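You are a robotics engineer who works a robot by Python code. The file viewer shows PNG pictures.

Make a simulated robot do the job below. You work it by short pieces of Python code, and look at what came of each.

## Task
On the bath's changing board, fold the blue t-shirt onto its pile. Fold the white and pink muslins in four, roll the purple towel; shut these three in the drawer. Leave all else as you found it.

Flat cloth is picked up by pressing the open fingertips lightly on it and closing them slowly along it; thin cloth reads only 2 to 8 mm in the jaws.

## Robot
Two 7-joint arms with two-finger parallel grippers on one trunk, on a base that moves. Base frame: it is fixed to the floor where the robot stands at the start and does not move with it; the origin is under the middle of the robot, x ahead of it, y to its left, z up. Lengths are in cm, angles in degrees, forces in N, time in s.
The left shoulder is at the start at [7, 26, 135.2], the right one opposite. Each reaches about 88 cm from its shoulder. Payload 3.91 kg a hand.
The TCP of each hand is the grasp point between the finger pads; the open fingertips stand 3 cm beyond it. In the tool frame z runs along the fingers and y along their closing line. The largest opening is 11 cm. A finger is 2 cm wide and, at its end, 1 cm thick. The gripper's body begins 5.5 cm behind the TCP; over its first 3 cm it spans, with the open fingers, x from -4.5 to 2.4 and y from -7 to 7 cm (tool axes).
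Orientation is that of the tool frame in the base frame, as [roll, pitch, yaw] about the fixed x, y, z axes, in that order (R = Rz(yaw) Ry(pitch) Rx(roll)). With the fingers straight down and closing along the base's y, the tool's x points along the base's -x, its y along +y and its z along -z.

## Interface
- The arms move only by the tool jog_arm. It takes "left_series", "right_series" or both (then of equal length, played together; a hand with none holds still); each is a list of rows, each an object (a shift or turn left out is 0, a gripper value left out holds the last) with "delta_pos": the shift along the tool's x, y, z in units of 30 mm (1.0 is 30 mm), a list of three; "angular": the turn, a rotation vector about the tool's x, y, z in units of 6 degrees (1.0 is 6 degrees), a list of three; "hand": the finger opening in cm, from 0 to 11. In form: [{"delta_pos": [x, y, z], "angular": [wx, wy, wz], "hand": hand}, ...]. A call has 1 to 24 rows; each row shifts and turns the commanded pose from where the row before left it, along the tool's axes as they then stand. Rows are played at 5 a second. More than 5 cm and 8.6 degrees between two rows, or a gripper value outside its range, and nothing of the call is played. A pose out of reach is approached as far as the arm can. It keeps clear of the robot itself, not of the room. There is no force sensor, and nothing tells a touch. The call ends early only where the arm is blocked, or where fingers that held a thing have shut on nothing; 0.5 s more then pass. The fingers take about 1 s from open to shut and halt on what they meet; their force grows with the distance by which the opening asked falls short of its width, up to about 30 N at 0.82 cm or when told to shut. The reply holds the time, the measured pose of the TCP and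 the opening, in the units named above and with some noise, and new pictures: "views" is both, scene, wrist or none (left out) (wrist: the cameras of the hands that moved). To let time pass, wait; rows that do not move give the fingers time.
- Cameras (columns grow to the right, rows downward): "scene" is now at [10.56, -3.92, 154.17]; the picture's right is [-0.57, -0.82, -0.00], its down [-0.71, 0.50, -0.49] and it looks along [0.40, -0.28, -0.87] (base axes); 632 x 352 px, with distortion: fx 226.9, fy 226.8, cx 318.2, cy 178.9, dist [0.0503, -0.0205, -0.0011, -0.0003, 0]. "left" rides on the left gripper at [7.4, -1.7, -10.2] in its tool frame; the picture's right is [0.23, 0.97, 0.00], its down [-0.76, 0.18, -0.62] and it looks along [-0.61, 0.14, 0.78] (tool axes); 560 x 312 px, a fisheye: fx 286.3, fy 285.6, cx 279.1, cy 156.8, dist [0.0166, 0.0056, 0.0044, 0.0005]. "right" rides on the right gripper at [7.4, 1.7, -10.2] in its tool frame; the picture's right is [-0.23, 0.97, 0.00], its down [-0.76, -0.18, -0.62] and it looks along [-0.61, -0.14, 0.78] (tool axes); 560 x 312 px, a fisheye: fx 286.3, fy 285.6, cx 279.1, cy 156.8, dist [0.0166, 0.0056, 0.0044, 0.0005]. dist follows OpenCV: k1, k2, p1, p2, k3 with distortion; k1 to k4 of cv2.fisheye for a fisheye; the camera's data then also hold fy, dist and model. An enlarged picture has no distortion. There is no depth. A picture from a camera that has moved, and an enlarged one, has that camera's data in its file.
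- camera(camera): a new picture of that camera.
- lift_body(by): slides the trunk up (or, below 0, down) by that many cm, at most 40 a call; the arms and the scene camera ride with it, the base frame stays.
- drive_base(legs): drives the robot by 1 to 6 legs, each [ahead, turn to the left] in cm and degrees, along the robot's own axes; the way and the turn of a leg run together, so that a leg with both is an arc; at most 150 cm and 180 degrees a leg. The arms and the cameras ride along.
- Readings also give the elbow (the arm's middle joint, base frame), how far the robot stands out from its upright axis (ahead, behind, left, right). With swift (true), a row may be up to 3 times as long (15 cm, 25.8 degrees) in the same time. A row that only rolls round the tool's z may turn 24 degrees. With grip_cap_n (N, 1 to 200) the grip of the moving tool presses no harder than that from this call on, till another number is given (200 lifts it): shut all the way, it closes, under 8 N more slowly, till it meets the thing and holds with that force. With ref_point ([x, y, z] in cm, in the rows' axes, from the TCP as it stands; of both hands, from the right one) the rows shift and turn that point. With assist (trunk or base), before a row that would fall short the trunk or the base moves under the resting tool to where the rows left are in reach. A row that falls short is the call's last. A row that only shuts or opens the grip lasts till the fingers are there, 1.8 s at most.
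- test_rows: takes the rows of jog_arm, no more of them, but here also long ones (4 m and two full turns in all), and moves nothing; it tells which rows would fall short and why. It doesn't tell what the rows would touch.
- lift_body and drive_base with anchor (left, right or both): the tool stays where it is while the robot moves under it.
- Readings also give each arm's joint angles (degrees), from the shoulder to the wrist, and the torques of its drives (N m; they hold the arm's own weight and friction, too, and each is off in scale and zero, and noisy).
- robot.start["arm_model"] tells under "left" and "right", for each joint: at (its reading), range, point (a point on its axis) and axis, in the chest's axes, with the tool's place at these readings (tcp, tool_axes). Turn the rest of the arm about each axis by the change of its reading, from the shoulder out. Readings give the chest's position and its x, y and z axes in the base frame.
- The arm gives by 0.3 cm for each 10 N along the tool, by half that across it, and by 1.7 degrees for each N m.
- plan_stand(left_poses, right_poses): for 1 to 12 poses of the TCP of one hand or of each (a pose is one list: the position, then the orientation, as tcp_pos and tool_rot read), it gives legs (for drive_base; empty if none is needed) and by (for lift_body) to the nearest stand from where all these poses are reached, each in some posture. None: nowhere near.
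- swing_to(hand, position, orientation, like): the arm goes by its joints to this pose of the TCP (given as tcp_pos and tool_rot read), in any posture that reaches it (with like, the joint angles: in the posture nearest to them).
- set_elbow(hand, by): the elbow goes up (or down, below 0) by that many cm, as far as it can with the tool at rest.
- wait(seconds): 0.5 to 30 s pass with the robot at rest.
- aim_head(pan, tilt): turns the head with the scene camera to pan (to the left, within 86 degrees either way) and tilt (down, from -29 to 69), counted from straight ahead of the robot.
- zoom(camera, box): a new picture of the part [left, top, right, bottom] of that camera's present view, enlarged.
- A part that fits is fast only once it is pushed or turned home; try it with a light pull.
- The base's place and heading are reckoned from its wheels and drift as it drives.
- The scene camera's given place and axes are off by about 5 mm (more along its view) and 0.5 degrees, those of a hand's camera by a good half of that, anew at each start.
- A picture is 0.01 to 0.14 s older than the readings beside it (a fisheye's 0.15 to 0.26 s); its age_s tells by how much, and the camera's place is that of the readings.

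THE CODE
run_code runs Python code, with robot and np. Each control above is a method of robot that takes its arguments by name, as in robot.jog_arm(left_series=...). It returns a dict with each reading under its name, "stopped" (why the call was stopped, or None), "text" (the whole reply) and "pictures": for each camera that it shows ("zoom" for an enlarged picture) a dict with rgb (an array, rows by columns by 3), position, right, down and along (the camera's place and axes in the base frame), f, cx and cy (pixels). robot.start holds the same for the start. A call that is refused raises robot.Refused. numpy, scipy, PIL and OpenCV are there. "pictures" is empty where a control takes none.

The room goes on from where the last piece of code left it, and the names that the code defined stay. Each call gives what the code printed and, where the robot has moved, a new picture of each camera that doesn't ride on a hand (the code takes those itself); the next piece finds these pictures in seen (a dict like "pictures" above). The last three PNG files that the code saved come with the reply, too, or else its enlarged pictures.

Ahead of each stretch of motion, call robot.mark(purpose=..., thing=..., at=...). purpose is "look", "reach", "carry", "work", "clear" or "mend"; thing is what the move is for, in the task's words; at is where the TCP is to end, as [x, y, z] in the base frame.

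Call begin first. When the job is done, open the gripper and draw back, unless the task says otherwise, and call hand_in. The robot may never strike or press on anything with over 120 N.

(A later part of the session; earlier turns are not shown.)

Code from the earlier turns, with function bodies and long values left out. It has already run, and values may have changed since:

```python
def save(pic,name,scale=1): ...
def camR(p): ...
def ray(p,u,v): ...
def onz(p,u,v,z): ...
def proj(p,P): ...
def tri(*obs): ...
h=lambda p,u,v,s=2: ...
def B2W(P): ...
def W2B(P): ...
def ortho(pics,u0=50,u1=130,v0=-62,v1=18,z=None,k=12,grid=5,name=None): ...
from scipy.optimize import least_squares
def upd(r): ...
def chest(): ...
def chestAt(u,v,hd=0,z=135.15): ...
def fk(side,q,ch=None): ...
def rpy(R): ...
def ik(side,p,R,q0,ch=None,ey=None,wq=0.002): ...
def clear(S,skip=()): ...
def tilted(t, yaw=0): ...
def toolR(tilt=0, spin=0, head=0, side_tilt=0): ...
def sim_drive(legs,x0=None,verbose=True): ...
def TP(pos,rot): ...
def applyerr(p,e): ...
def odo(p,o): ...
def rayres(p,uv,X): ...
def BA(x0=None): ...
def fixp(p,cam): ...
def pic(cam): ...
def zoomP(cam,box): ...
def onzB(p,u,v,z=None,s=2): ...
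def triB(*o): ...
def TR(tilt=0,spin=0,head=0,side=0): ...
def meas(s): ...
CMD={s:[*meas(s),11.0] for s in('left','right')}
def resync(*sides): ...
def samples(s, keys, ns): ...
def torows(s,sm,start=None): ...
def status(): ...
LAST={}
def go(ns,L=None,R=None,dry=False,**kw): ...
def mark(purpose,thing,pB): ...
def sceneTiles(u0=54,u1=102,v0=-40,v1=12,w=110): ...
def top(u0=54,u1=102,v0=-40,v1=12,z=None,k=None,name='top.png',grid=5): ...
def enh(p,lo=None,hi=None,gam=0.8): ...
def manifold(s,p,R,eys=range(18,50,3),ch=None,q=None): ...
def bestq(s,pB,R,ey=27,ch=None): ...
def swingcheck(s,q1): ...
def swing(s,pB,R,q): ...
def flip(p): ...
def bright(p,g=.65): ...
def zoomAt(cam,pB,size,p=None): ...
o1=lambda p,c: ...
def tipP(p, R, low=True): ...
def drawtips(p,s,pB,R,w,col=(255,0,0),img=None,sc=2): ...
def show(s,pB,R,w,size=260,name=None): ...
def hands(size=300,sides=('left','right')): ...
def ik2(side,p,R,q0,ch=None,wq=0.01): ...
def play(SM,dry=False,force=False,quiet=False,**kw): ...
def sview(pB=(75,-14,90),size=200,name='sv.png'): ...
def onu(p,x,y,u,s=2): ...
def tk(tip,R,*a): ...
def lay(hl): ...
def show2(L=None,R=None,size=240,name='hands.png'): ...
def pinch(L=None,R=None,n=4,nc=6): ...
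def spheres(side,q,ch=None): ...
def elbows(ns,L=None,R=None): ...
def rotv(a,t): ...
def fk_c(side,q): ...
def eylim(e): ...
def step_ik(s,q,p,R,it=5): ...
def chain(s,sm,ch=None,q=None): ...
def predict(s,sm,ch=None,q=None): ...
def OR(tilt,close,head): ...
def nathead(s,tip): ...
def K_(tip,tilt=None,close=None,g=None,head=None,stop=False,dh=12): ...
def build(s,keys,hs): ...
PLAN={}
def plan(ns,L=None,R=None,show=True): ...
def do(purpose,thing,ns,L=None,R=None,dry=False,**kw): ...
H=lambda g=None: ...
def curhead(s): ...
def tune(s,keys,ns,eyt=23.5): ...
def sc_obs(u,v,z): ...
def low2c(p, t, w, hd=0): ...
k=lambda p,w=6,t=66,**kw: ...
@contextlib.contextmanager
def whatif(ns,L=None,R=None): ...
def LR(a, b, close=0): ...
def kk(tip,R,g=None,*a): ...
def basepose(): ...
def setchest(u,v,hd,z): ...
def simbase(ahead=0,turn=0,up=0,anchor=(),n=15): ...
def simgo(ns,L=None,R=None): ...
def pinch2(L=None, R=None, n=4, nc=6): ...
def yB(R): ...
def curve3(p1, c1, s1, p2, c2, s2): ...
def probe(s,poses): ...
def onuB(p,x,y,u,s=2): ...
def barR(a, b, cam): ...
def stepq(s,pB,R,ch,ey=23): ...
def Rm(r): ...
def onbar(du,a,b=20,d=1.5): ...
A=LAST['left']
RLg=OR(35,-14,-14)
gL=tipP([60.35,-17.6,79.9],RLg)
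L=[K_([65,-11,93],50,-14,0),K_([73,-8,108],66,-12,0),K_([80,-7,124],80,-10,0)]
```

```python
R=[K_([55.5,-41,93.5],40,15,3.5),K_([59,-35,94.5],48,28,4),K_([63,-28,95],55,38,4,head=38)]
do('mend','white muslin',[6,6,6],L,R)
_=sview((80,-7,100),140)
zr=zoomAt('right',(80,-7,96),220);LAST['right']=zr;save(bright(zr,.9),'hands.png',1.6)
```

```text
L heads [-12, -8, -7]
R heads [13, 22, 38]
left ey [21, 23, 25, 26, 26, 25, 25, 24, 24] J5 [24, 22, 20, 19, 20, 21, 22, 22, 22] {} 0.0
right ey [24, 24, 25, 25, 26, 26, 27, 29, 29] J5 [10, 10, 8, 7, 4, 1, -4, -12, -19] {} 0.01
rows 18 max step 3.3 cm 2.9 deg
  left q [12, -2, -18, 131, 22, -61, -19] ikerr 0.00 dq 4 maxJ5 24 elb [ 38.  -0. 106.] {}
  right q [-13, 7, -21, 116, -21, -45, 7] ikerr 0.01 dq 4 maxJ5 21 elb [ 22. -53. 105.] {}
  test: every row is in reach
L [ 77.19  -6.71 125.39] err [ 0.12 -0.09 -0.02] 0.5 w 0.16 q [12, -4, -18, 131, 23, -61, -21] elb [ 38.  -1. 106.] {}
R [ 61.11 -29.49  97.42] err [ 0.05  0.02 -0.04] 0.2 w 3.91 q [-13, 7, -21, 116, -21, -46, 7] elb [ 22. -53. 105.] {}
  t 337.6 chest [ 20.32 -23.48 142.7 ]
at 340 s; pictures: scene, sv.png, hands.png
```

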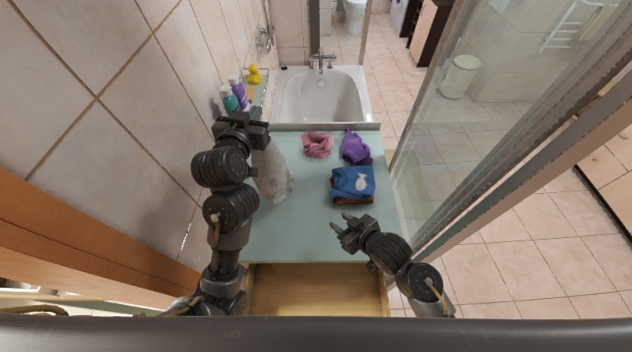

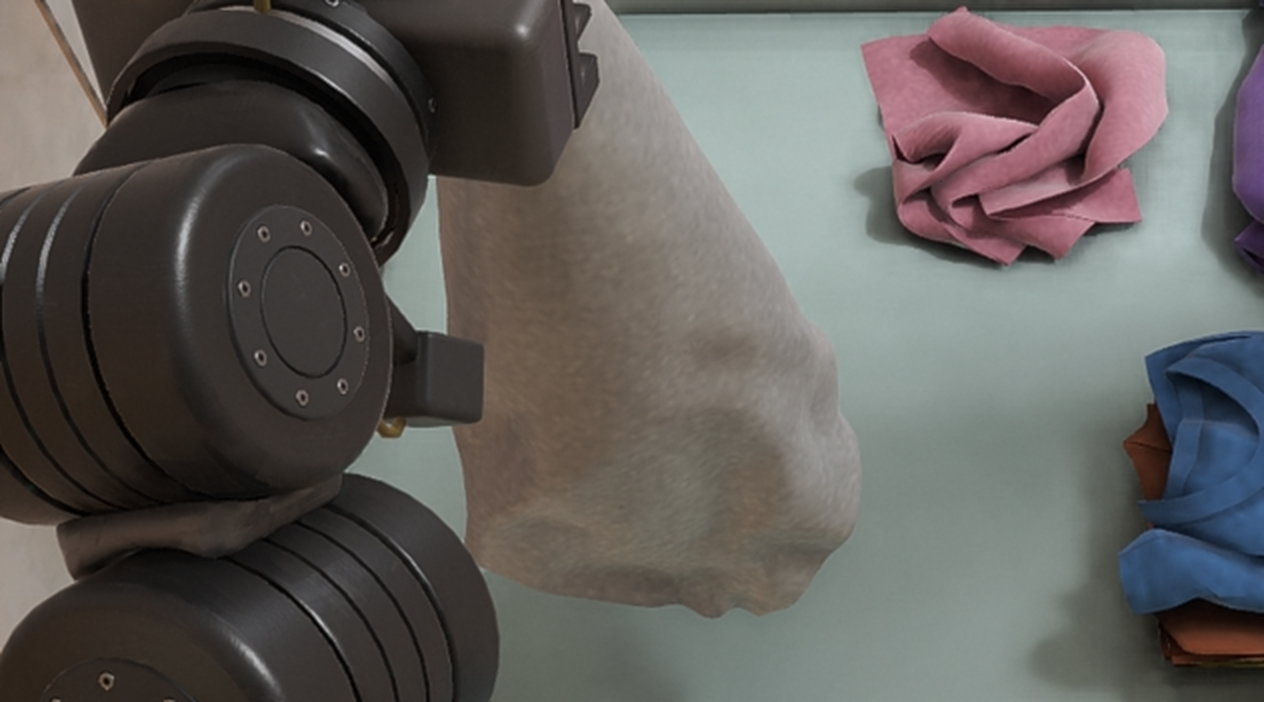

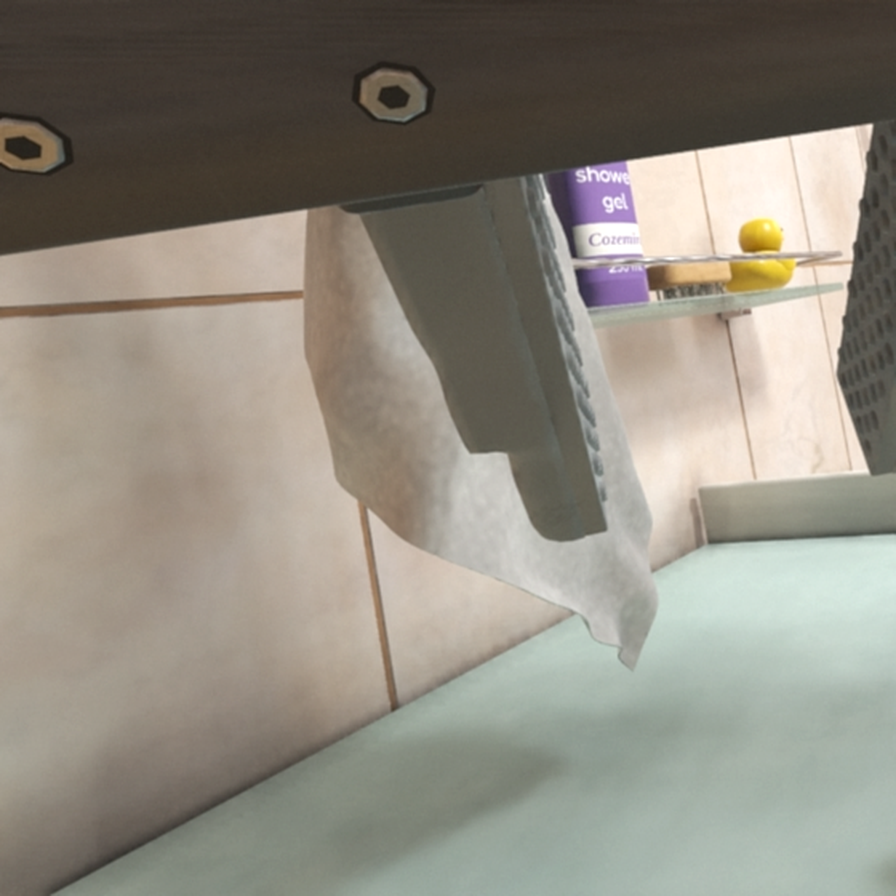

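```python
L=[K_([90,-15,123],76,-16,0),K_([88,-14.5,117.5],72,-16,0),K_([72,-6,101],55,-10,0),K_([54,2,84],38,-3,0)]
do('mend','white muslin',[5,3,8,8],L,None)
top(50,100,-36,12)
```

```text
L heads [-13, -17, -12, 0]
left ey [23, 21, 20, 21, 21, 22, 23, 25, 26, 26, 26, 26] J5 [21, 17, 10, -2, -7, -9, -10, -10, -8, -4, 0, 2] {'wall': (3.1, 13)} 0.0
rows 24 max step 3.8 cm 2.9 deg
  left q [-32, 0, -2, 114, 2, -45, -4] ikerr 0.00 dq 6 maxJ5 21 elb [ 10.   2. 109.] {'wall': (3.1, 13)}
  test: every row is in reach
L [52.13  1.94 86.93] err [-0.02 -0.05  0.01] 0.2 w 0.14 q [-32, 0, -2, 114, 3, -45, -4] elb [ 10.   3. 109.] {'wall': (3.1, 13)}
R [ 61.09 -29.48  97.43] err [ 0.03  0.04 -0.03] 0.2 w 3.91 q [-13, 7, -21, 116, -21, -46, 7] elb [ 22. -53. 105.] {}
  t 345.8 chest [ 20.3  -23.44 142.7 ]
at 346 s; pictures: scene, top.png
```

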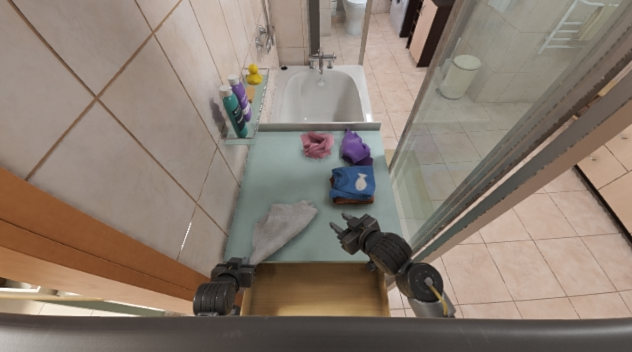

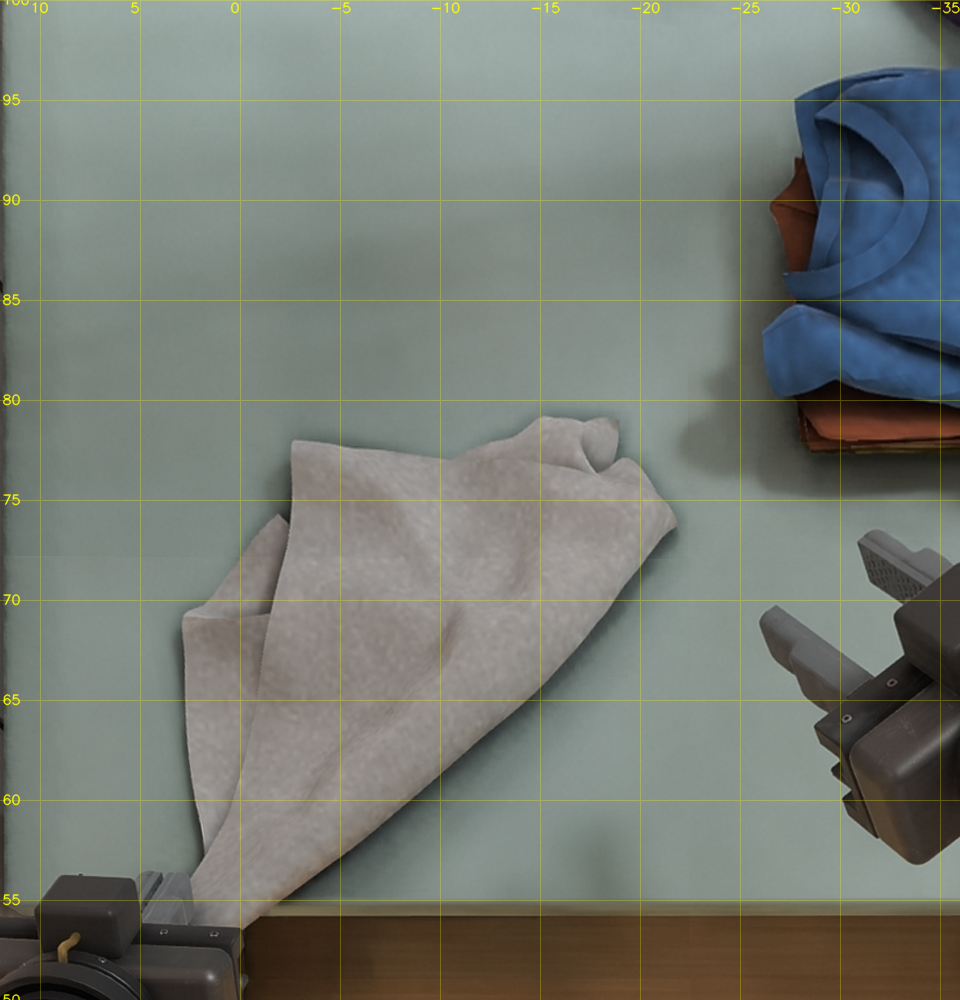

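```python
L=[K_([52,-2,84.5],38,-5,0),K_([49.5,-6,84.5],38,-8,0)]
R=[K_([65,-21,92],50,35,3),K_([67.5,-13,86.5],44,30,2.4,head=30)]
do('mend','white muslin',[5,5],L,R)
top(50,85,-26,9)
hands(260,('right',))
```

```text
L heads [-7, -16]
R heads [37, 30]
left ey [26, 26, 25, 25, 25] J5 [3, 2, 0, -1, -3] {} 0.01
right ey [28, 25, 22, 20, 20] J5 [-19, -13, -5, 8, 19] {} 0.0
rows 10 max step 2.4 cm 2.1 deg
  left q [-37, 0, -7, 117, -4, -43, 0] ikerr 0.01 dq 1 maxJ5 4 elb [  7.   2. 111.] {}
  right q [7, -6, -53, 82, 21, -47, 2] ikerr 0.00 dq 7 maxJ5 21 elb [ 34. -43. 106.] {}
  test: every row is in reach
L [47.78 -5.54 87.41] err [ 0.05 -0.06 -0.  ] 0.4 w 0.14 q [-37, -1, -7, 117, -4, -43, -1] elb [  7.   1. 111.] {}
R [ 65.78 -13.98  89.3 ] err [0.09 0.06 0.02] 0.3 w 2.32 q [6, -7, -51, 81, 21, -46, -1] elb [ 33. -42. 106.] {}
  t 349.1 chest [ 20.34 -23.44 142.7 ]
at 349 s; pictures: scene, top.png, hands.png
```

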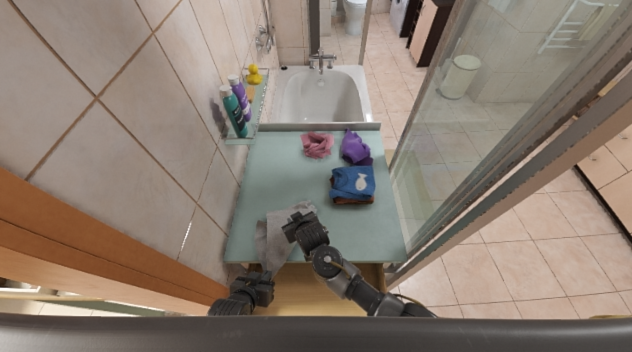

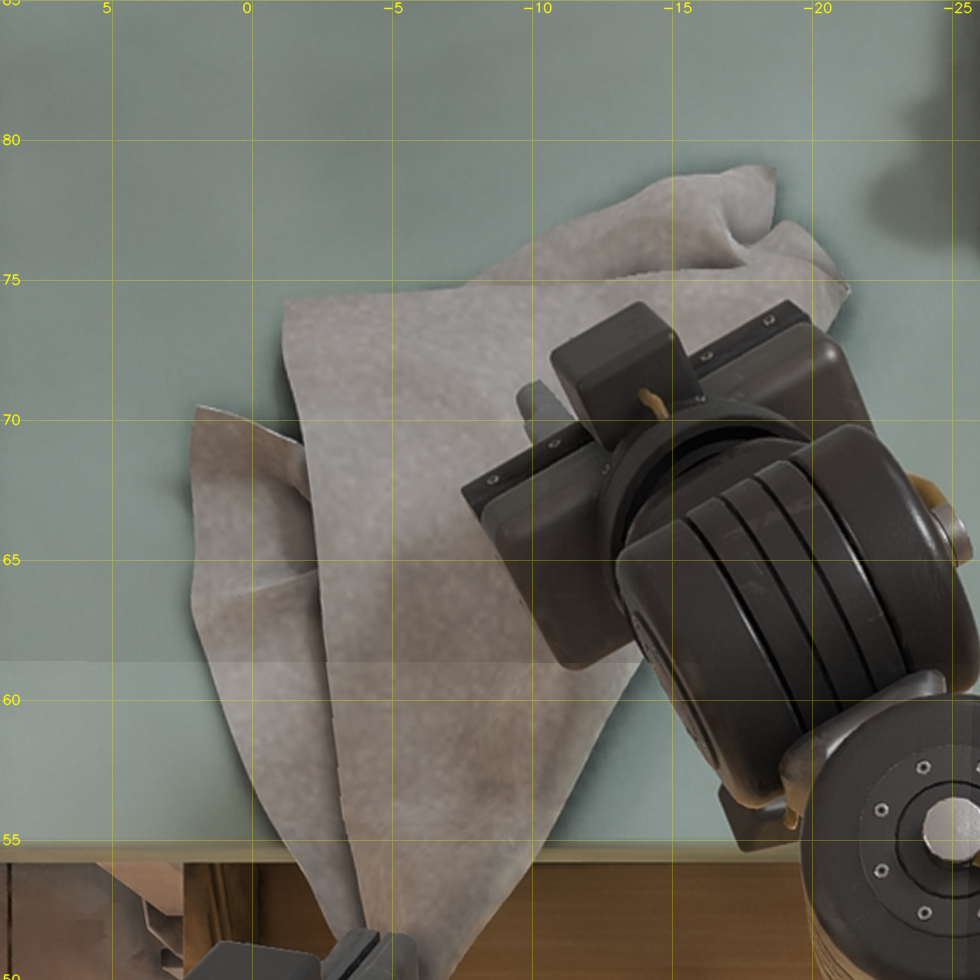

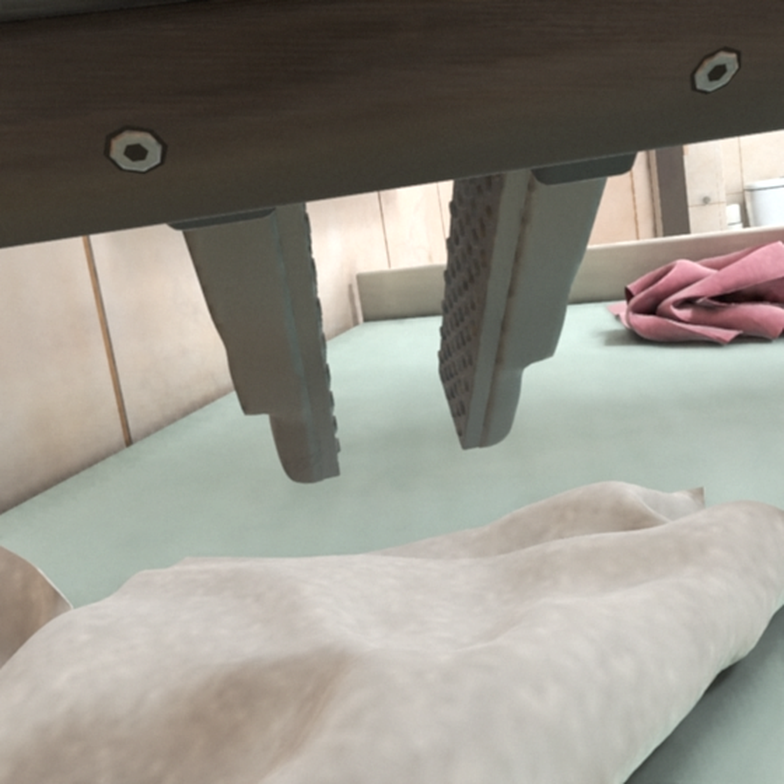

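```python
for up in(0,-4,-8):
  with whatif([1]):
    if up: simbase(0,0,up,('left','right'))
    for hd in(36,44):
        R=[K_([72.6,-4,83],40,hd,2.4,head=hd),K_([73,-3.2,79.9],40,hd,2.4,head=hd)]
        _,KR=plan([5,3],None,R);Q,e,w=predict('right',samples('right',KR,[5,3]));c,C=chest();print(up,np.round(Q[-1]),(C.T@(fk('right',Q[-1])[2][3]-c)).round())
```

```text
R heads [36, 36]
right ey [20, 18, 16, 15] J5 [19, 4, -8, -7] {} 7.11
0 [ 33. -15. -79.  41.  -1. -33.  50.] [ 27. -13. -30.]
R heads [44, 44]
right ey [20, 19, 16, 15] J5 [17, 0, -10, -7] {'board': (3.4, 15)} 6.05
0 [ 40. -12. -91.  38. -10. -27.  63.] [ 30. -15. -28.]
base [ 20.4 -23.4   0.  138.7] ikerr 0.0 {'left': [-39, -1, -7, 125, -4, -49, -1], 'right': [7, -5, -54, 89, 25, -54, -1]} {}
R heads [36, 36]
right ey [20, 19, 16, 14] J5 [22, 6, -8, -10] {} 3.57
-4 [ 35. -12. -79.  49.  -4. -42.  53.] [ 28. -15. -29.]
R heads [44, 44]
right ey [20, 19, 17, 15] J5 [20, -1, -11, -12] {} 0.77
-4 [ 37. -12. -80.  48. -10. -35.  52.] [ 30. -15. -29.]
base [ 20.4 -23.4   0.  134.7] ikerr 0.01 {'left': [-40, -2, -8, 133, -4, -56, -1], 'right': [9, -5, -57, 96, 31, -61, -5]} {}
R heads [36, 36]
right ey [20, 19, 17, 16] J5 [27, 6, -6, -9] {} 0.01
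-8 [ 40. -11. -83.  58. -10. -47.  64.] [ 31. -16. -28.]
R heads [44, 44]
right ey [20, 19, 17, 17] J5 [24, -2, -12, -12] {} 0.01
-8 [ 36. -10. -72.  58. -12. -43.  47.] [ 29. -16. -29.]
at 349 s; pictures: none, as the robot has not moved
```

```python
for tn,up in((12,0),(15,0),(12,-3)):
  with whatif([1]):
    simbase(0,tn,up,('left','right'))
    for hd in(36,):
        R=[K_([72.6,-4,83],40,hd,2.4,head=hd),K_([73,-3.2,79.9],40,hd,2.4,head=hd)]
        _,KR=plan([5,3],None,R);Q,e,w=predict('right',samples('right',KR,[5,3]));c,C=chest();print(tn,up,np.round(Q[-1]),(C.T@(fk('right',Q[-1])[2][3]-c)).round())
    with whatif([5,3],None,KR):
        L=[K_([55,-1,92],48,0,0),K_([66,2,102],55,0,0),K_([75,2.5,111.5],60,0,0)]
        R=[K_([72,-10,90],46,30,0),K_([73,-19,102],55,26,0),K_([75,-22.5,111.5],60,24,0)]
        KL,KR=plan([6,6,6],L,R)
        with whatif([6,6,6],KL,KR):
            L=[K_([77,2.5,109],56,0,0),K_([68.5,2.5,102],49,0,0),K_([57,2.5,94],40,0,0),K_([67,2.5,89],36,0,0),K_([71,2.5,81],35,0,0)]
            R=[K_([77,-22.5,109],56,24,0),K_([68.5,-22.5,102],48,22,0),K_([57,-22.5,94],40,20,0),K_([67,-22.5,89],36,20,0),K_([71,-22.5,81],35,20,0)]
            plan([4,6,7,6,5],L,R)
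```

```text
base [ 20.4 -23.4  12.  142.7] ikerr 0.01 {'left': [-30, -2, -12, 113, -8, -48, -5], 'right': [-3, -7, -36, 91, 26, -45, -11]} {}
R heads [36, 36]
right ey [20, 20, 19, 19] J5 [25, 19, 11, 10] {} 0.01
12 0 [ 24.  -8. -60.  51.   9. -38.  32.] [ 24. -18. -33.]
L heads [-6, -3, -2]
R heads [26, 17, 20]
left ey [24, 24, 24, 24, 24, 24, 23, 22, 22] J5 [-8, -7, -7, -7, -8, -9, -8, -7, -5] {'wall': (2.2, 13)} 0.0
right ey [19, 23, 26, 28, 31, 29, 27, 25, 22] J5 [11, 17, 27, 39, 59, 74, 81, 81, 81] {'post': (0.1, 5), 'glass': (0.4, 5)} 0.0
L heads [-1, -2, -2, -2, -1]
R heads [23, 34, 44, 35, 32]
left ey [22, 22, 22, 23, 23, 23, 24, 25, 25, 24, 24, 23, 23, 23] J5 [-3, 0, 0, -1, -2, -4, -5, -5, -4, -2, 0, 1, 1, 1] {'wall': (2.2, 13)} 0.01
right ey [23, 26, 28, 27, 25, 24, 24, 24, 25, 25, 24, 24, 24, 24] J5 [81, 70, 53, 36, 17, 5, 2, 0, -2, -1, 3, 4, 3, 1] {} 0.01
base [ 20.4 -23.4  15.  142.7] ikerr 0.01 {'left': [-29, -2, -13, 112, -9, -49, -6], 'right': [-5, -7, -33, 93, 26, -45, -13]} {}
R heads [36, 36]
right ey [20, 20, 20, 19] J5 [26, 20, 14, 12] {} 0.01
15 0 [ 20.  -7. -51.  55.  12. -39.  23.] [ 22. -19. -34.]
L heads [-6, -4, -2]
R heads [57, 39, 29]
left ey [24, 24, 24, 24, 24, 24, 23, 22, 22] J5 [-9, -9, -9, -10, -12, -14, -13, -9, -4] {'wall': (2.2, 13)} 0.0
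right ey [20, 24, 26, 28, 30, 32, 32, 32, 28] J5 [9, -4, -20, -29, -26, -15, -7, 4, 20] {} 0.01
L heads [-1, -2, -2, -2, -2]
R heads [27, 34, 45, 35, 33]
left ey [22, 22, 22, 22, 23, 23, 24, 25, 25, 25, 24, 23, 23, 23] J5 [-2, 0, 1, 0, -2, -4, -5, -6, -5, -3, -1, 0, 1, 1] {'wall': (2.2, 13)} 0.01
right ey [25, 24, 24, 23, 22, 22, 23, 23, 24, 23, 23, 24, 23, 23] J5 [29, 35, 32, 24, 10, 1, -3, -5, -7, -5, 1, 3, 2, 1] {} 0.01
base [ 20.4 -23.4  12.  139.7] ikerr 0.01 {'left': [-31, -2, -12, 119, -8, -53, -5], 'right': [-3, -7, -38, 96, 31, -50, -15]} {}
R heads [36, 36]
right ey [20, 20, 20, 19] J5 [29, 21, 13, 11] {} 0.01
12 -3 [ 21.  -7. -54.  60.  11. -44.  24.] [ 22. -19. -34.]
L heads [-6, -2, -1]
R heads [58, 40, 30]
left ey [24, 24, 24, 24, 24, 24, 23, 22, 22] J5 [-8, -7, -7, -7, -8, -9, -8, -4, 3] {'wall': (2.3, 13)} 0.0
right ey [20, 23, 24, 26, 27, 29, 30, 30, 28] J5 [7, -7, -26, -37, -38, -31, -28, -27, -35] {} 0.03
L heads [-1, -2, -1, -2, -2]
R heads [30, 35, 46, 36, 32]
left ey [22, 22, 22, 22, 22, 23, 24, 24, 25, 24, 24, 23, 23, 23] J5 [3, 2, 2, 2, 1, 1, 0, -1, -1, 0, 1, 1, 1, 1] {'wall': (2.2, 13)} 0.01
right ey [23, 24, 23, 22, 23, 26, 26, 23, 22, 21, 22, 23, 23, 23] J5 [-36, -35, -36, -37, -36, -34, -32, -23, -20, -12, 2, 5, 4, 3] {} 0.03
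at 349 s; pictures: none, as the robot has not moved
```

```python
mark('mend','white muslin',[72,-4,85])
r=upd(robot.drive_base(legs=[[0,15]],anchor='both'));print(r['stopped'],basepose());resync();CMD['left'][2]=0;CMD['right'][2]=2.4;status()
upd(robot.aim_head(pan=-10,tilt=55))
RRg=OR(38,36,36)
do('mend','white muslin',[5],None,[K_([72.6,-3.8,83],38,36,2.4,head=36)])
gR=tipP([73.3,-2.8,79.9],RRg)
show2(None,(gR,RRg,2.4),200)
```

```text
None (np.float64(20.157165463329157), np.float64(-23.645193602167232), np.float64(14.899999999999999))
L [47.84 -5.57 87.43] err [0. 0. 0.] 0.0 w 0.14 q [-28, -2, -14, 112, -8, -50, -6] elb [  6.  -2. 108.] {}
R [ 65.85 -13.98  89.29] err [0. 0. 0.] 0.0 w 2.32 q [1, 1, -45, 92, 29, -48, 0] elb [ 36. -45. 105.] {}
  t 352.1 chest [ 20.41 -23.46 142.7 ]
R heads [36]
right ey [23, 20, 20] J5 [27, 20, 12] {} 0.0
rows 5 max step 2.8 cm 2.1 deg
  right q [18, -6, -48, 65, 12, -48, 17] ikerr 0.00 dq 7 maxJ5 27 elb [ 45. -37. 108.] {}
  test: every row is in reach
L [47.81 -5.58 87.45] err [-0.04 -0.01  0.02] 0.0 w 0.14 q [-28, -2, -14, 112, -8, -50, -6] elb [  6.  -2. 108.] {}
R [71.05 -4.88 85.9 ] err [-0.05  0.   -0.02] 0.3 w 2.32 q [18, -6, -49, 65, 12, -47, 18] elb [ 45. -37. 108.] {}
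  t 355.3 chest [ 20.38 -23.49 142.71]
at 355 s; pictures: scene, hands.png
```

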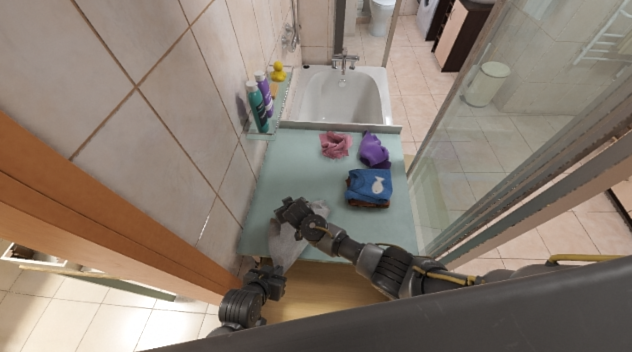

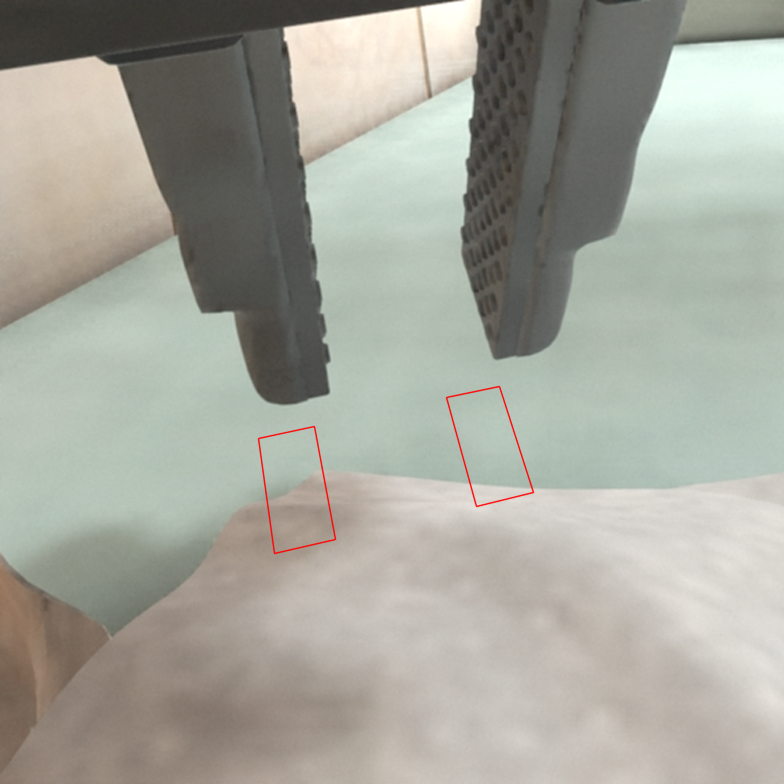

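```python
A=LAST['right'];print(onzB(A,322,472,79.85,1.4).round(1),onzB(A,322,472,80.5,1.4).round(1),onzB(A,520,488,79.85,1.4).round(1))
gR=tipP([72.7,-3.0,79.9],RRg)
show2(None,(gR,RRg,2.4),200)
```

```text
[73.6 -1.  79.8] [72.8 -1.7 80.5] [74.  -4.8 79.8]
at 355 s; pictures: hands.png
```

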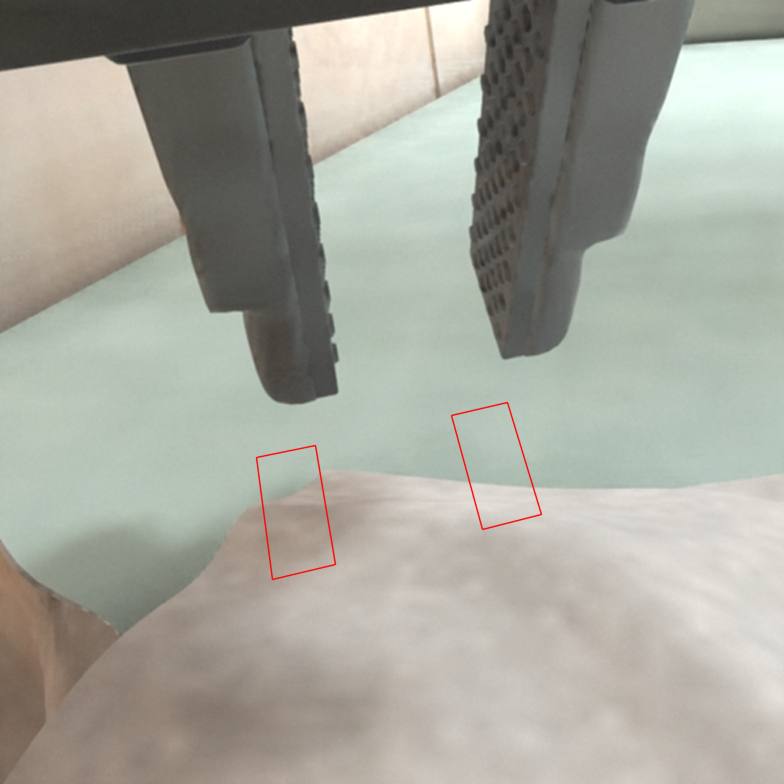

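```python
gR=tipP([72.6,-2.9,79.9],RRg)
mark('mend','white muslin',gR)
pinch2(R=(gR,RRg,2.5),n=3,nc=6)
hands(200,('right',))
L=[K_([53,0,92],46,0,0),K_([64,1.8,102],55,0,0),K_([76,2,111.5],60,0,0)]
R=[K_([72,-11,90],46,32,0),K_([73,-18,102],55,28,0),K_([76,-21,111.5],60,24,0)]
do('mend','white muslin',[6,6,6],L,R,dry=True)
```

```text
L [47.79 -5.57 87.46] err [-0.05  0.01  0.03] 0.0 w 0.14 q [-28, -2, -14, 112, -8, -50, -6] elb [  6.  -2. 108.] {}
R [71.11 -3.92 83.1 ] err [0.   0.07 0.28] 0.5 w 0.18 q [22, -7, -54, 56, 10, -41, 27] elb [ 47. -36. 109.] {}
  t 359.3 chest [ 20.34 -23.48 142.7 ]
L heads [-4, -4, -3]
R heads [22, 16, 21]
left ey [24, 24, 24, 25, 25, 25, 24, 23, 22] J5 [-8, -7, -6, -7, -10, -12, -12, -11, -8] {'wall': (2.5, 13)} 0.0
right ey [20, 23, 26, 29, 30, 27, 25, 23, 22] J5 [13, 22, 36, 51, 72, 79, 82, 82, 83] {'post': (2.2, 5), 'glass': (2.7, 5)} 0.01
rows 18 max step 3.0 cm 2.5 deg
  left q [10, -6, -11, 117, -7, -69, 4] ikerr 0.00 dq 4 maxJ5 12 elb [ 31.   2. 106.] {'wall': (2.5, 13)}
  right q [13, -3, -42, 126, 83, -63, -59] ikerr 0.01 dq 21 maxJ5 83 elb [ 43. -40. 107.] {'post': (2.2, 5), 'glass': (2.7, 5)}
  test: every row is in reach
at 359 s; pictures: scene, hands.png
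```

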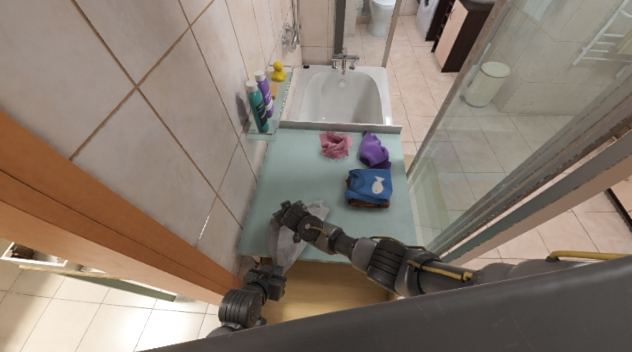

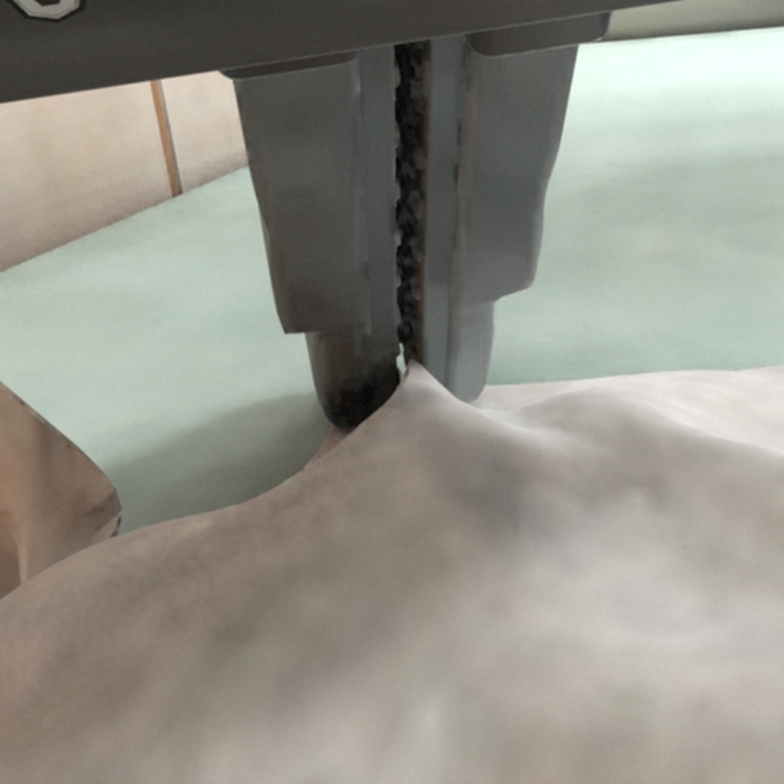

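```python
for hs,ts in(((45,38,30),(50,60,66)),((42,36,31),(52,64,70)),((50,42,32),(48,58,62)),((40,33,29),(54,66,70))):
    R=[K_([72,-11,90],ts[0],34,0,head=hs[0]),K_([73,-18,102],ts[1],30,0,head=hs[1]),K_([76,-21,111.5],ts[2],26,0,head=hs[2])]
    plan([6,6,6],None,R)
```

```text
R heads [45, 38, 30]
right ey [21, 25, 29, 32, 35, 36, 37, 36, 35] J5 [9, 6, 2, 1, 4, 9, 13, 20, 26] {'post': (3.4, 5)} 0.0
R heads [42, 36, 31]
right ey [21, 25, 29, 33, 35, 37, 37, 37, 37] J5 [10, 10, 9, 10, 15, 20, 24, 26, 28] {'post': (2.2, 5)} 0.0
R heads [50, 42, 32]
right ey [21, 25, 29, 32, 34, 36, 36, 36, 35] J5 [8, 1, -8, -12, -11, -8, -6, -2, 5] {'post': (3.0, 7)} 0.0
R heads [40, 33, 29]
right ey [21, 25, 30, 33, 35, 36, 37, 37, 36] J5 [11, 12, 13, 17, 24, 30, 33, 36, 38] {'post': (1.7, 5)} 0.0
at 359 s; pictures: none, as the robot has not moved
```

```python
def tune(s,keys,ns,eyt=23.5):
    free=[k for k in keys if k['tip'] is not None and k['head'] is None]
    if not free: return build(s,keys,[])
    h0=curhead(s)-nathead(s,W2B(CMD[s][0]));n=len(free);t0=[k['tilt'] for k in free];c,C=chest()
    def mk(x):
        for k,t,d in zip(free,t0,x[n:]): k['tilt']=t+d
        return build(s,keys,x[:n])
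    def f(x):
        Q,Es,EL=chain(s,samples(s,mk(x),ns));ey=np.abs(EL[:,1]);lim=np.array([eylim(e) for e in EL])
        tgt=np.minimum(eyt,lim+5.5);w=np.clip((EL[:,0]-2)/14,.25,1)
        dq=np.abs(np.diff(Q,axis=0)).max(1)
        off=[h0]+[k['hd']-nathead(s,k['tip']) for k in keys if k['tip'] is not None]
        EB=W2B(c+EL@C.T)
        if s=='right': d=np.hypot(np.maximum(52.4-EB[:,0],0),np.maximum(EB[:,1]+54.8,0))
        else: d=np.hypot(np.maximum(41-EB[:,0],0),np.maximum(11.8-EB[:,1],0))
        return np.concatenate([w*np.maximum(0,ey-tgt)/4,np.maximum(0,lim+2-ey)/1.5,Q[:,4]/70,np.maximum(0,np.abs(Q[:,4])-55)/10,Es*10,np.maximum(0,dq-8)/4,np.maximum(0,12-d)/1.5,x[:n]/np.array([k['dh']*1.5 for k in free]),x[n:]/np.array([k.get('dt',5) for k in free]),np.diff(off)/10,[(ey[-1]-tgt[-1])/4,Q[-1,4]/40]])
    best=min((least_squares(f,np.r_[np.full(n,x0),np.zeros(n)],x_scale=5,max_nfev=12,jac=lambda x:np.array([(f(x+.3*e)-f(x-.3*e))/.6 for e in np.eye(len(x))]).T) for x0 in(0.,7.,-7.,15. if s=='right' else -15.)),key=lambda r:r.cost)
    out=mk(best.x)
    for k,t in zip(free,t0): k['tl']=k['tilt'];k['tilt']=t
    print(' tilts',[round(k['tl']) for k in free]);return out
import time;t_=time.time()
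L=[K_([53,0,92],46,0,0),K_([64,1.6,102],55,0,0),K_([74,1.8,111.5],60,0,0)]
R=[K_([71,-11,90],44,32,0),K_([71,-18,102],52,28,0),K_([74,-21.2,111.5],58,24,0)]
do('mend','white muslin',[6,6,6],L,R,dry=True);print(time.time()-t_)
```

```text
tilts [46, 54, 59]
 tilts [34, 49, 60]
L heads [-3, -4, -2]
R heads [43, 42, 32]
left ey [24, 24, 24, 24, 25, 25, 24, 22, 22] J5 [-7, -6, -4, -5, -8, -11, -12, -9, -4] {'wall': (2.7, 13)} 0.0
right ey [20, 23, 25, 26, 25, 25, 25, 25, 24] J5 [9, 4, -4, -12, -20, -29, -31, -22, -6] {} 0.01
rows 18 max step 2.7 cm 3.3 deg
  left q [8, -6, -13, 121, -2, -71, 0] ikerr 0.00 dq 4 maxJ5 12 elb [ 29.   1. 106.] {'wall': (2.7, 13)}
  right q [0, -3, -15, 131, -2, -73, 6] ikerr 0.01 dq 8 maxJ5 31 elb [ 36. -43. 105.] {}
  test: every row is in reach
7.3454749584198
at 359 s; pictures: scene
```

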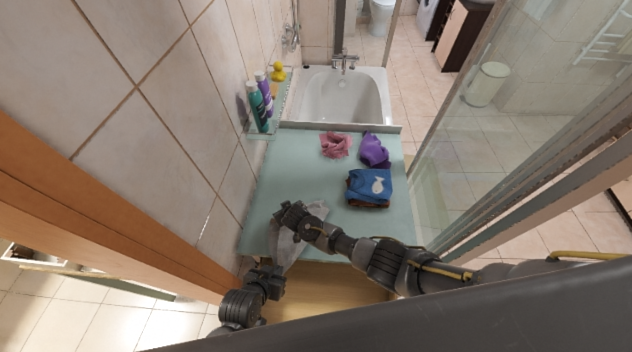

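```python
def run(purpose,thing,**kw):
    K=PLAN['R'] or PLAN['L'];last=[k[0] for k in K if k[0] is not None]
    if not last: last=[k[0] for k in PLAN['L'] if k[0] is not None]
    mark(purpose,thing,last[-1]);return go(PLAN['ns'],L=PLAN['L'],R=PLAN['R'],quiet=True,**kw)
run('mend','white muslin')
_=sview((72,-10,95),170)
a_=bright(flip(pic('left')),.9);b_=bright(flip(pic('right')),.9)
save(np.vstack([a_,b_]),'full.png',1.8)
```

```text
L [ 71.32   1.86 113.77] err [-0.1  -0.03 -0.03] 0.3 w 0.12 q [8, -5, -13, 121, -5, -71, 2] elb [ 29.   2. 106.] {'wall': (2.8, 13)}
R [ 71.72 -22.65 113.78] err [-0.1  -0.07 -0.01] 0.2 w 0.18 q [0, -4, -15, 132, -2, -73, 6] elb [ 36. -43. 105.] {}
  t 364.1 chest [ 20.39 -23.46 142.74]
at 365 s; pictures: scene, sv.png, full.png
```

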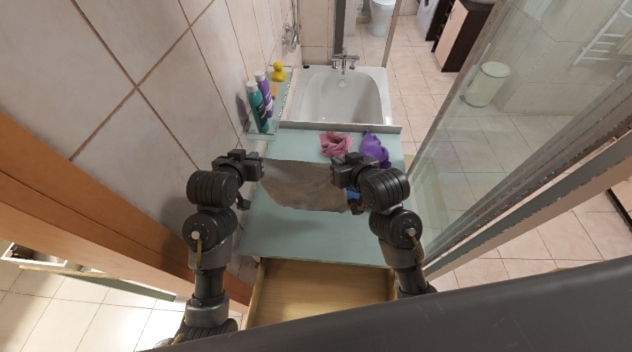

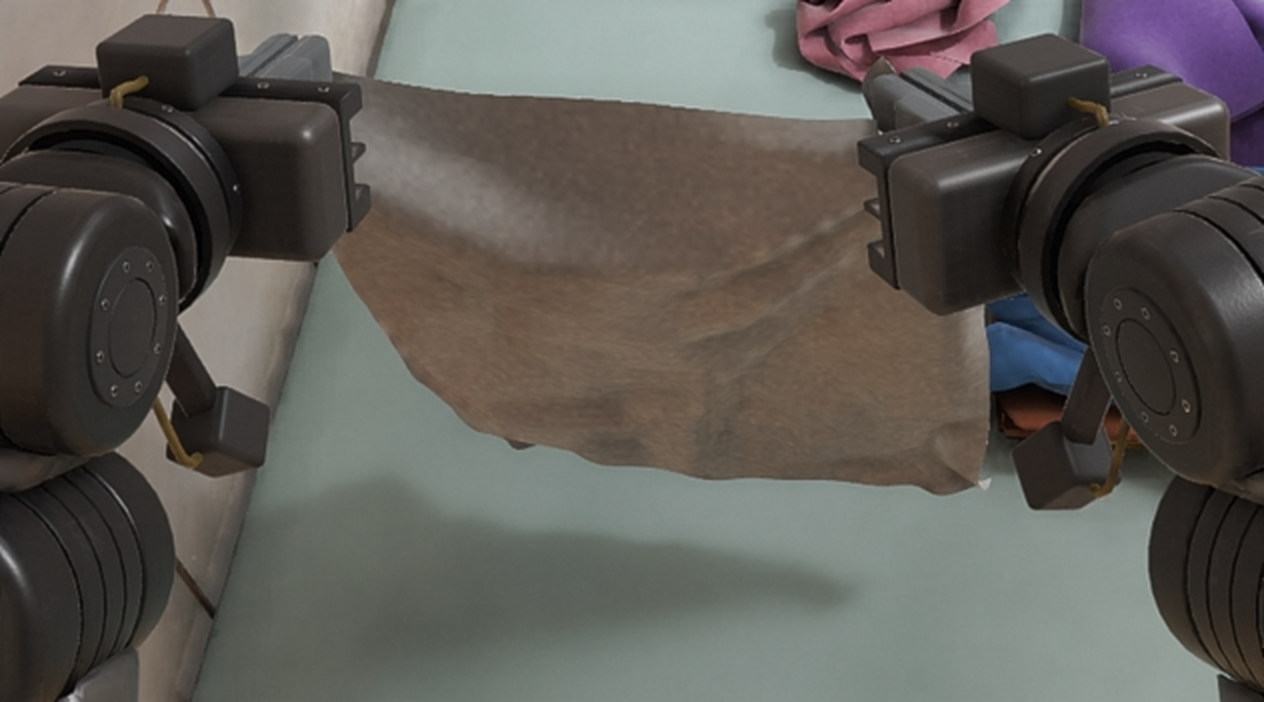

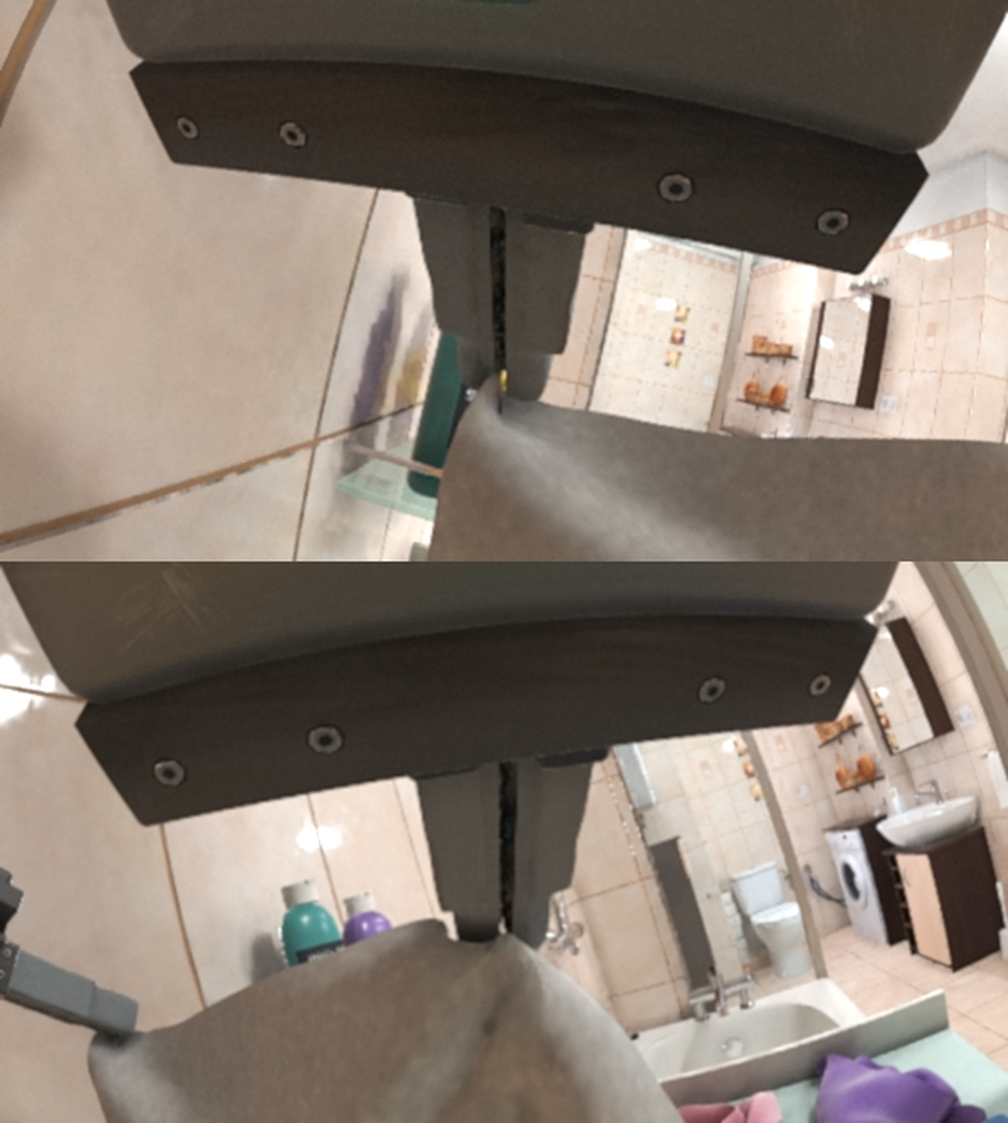

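```python
L=[K_([75.5,2.2,111.2],56,-14,0,head=-6)]
R=[K_([75.5,-22.2,111.2],60,22,0,head=31)]
plan([4],L,R);run('mend','white muslin')
_=sview((72,-10,95),170)
a_=bright(flip(pic('left')),.9);b_=bright(flip(pic('right')),.9)
save(np.vstack([a_,b_]),'full.png',1.8)
```

```text
L heads [-6]
R heads [31]
left ey [21, 20] J5 [-11, -35] {'wall': (-0.6, 9)} 0.0
right ey [23, 25] J5 [-3, -6] {} 0.01
rows 4 max step 0.5 cm 4.0 deg
  left q [14, -10, 2, 117, -43, -74, 14] ikerr 0.00 dq 13 maxJ5 43 elb [ 33.   0. 107.] {'wall': (-0.6, 9)}
  right q [1, 0, -13, 130, -7, -71, 14] ikerr 0.01 dq 3 maxJ5 7 elb [ 37. -45. 105.] {}
  test: every row is in reach
Traceback (most recent call last):
  File "code160", line 3, in <module>
    plan([4],L,R);run('mend','white muslin')
                  ~~~^^^^^^^^^^^^^^^^^^^^^^^
  File "code159", line 4, in run
    mark(purpose,thing,last[-1]);return go(PLAN['ns'],L=PLAN['L'],R=PLAN['R'],quiet=True,**kw)
                                        ~~^^^^^^^^^^^^^^^^^^^^^^^^^^^^^^^^^^^^^^^^^^^^^^^^^^^^
  File "code17", line 75, in go
    return play(SM,dry,**kw)
  File "code28", line 33, in play
    if bad and not force: raise RuntimeError('NOT PLAYED')
                          ^^^^^^^^^^^^^^^^^^^^^^^^^^^^^^^^
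RuntimeError: NOT PLAYED
at 365 s; pictures: scene
```

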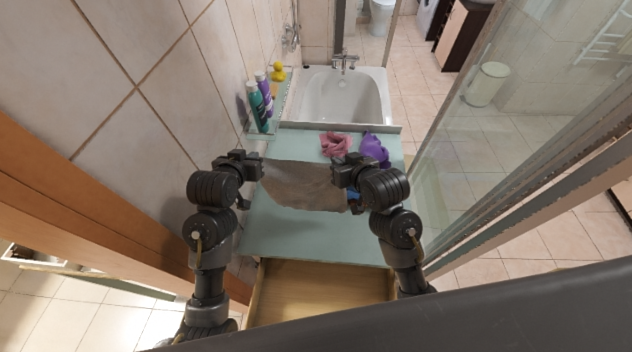

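```python
L=[K_([75.5,2.0,111.2],59,0,0,head=-2)]
R=[K_([75.5,-22.5,111.2],60,24,0,head=31)]
plan([3],L,R);run('mend','white muslin')
_=sview((72,-10,95),170)
a_=bright(flip(pic('left')),.9);b_=bright(flip(pic('right')),.9)
save(np.vstack([a_,b_]),'full.png',1.8)
```

```text
L heads [-2]
R heads [31]
left ey [22, 22] J5 [-3, -3] {'wall': (2.7, 13)} 0.0
right ey [24, 26] J5 [-4, -10] {} 0.01
L [ 72.76   2.14 113.52] err [-0.17  0.06  0.  ] 0.5 w 0.12 q [10, -6, -12, 118, -6, -70, 2] elb [ 31.   1. 106.] {'wall': (2.5, 13)}
R [ 73.13 -23.85 113.48] err [-0.15 -0.01  0.01] 0.2 w 0.18 q [2, 2, -14, 130, -11, -71, 18] elb [ 38. -46. 105.] {}
  t 365.7 chest [ 20.38 -23.39 142.68]
at 367 s; pictures: scene, sv.png, full.png
```

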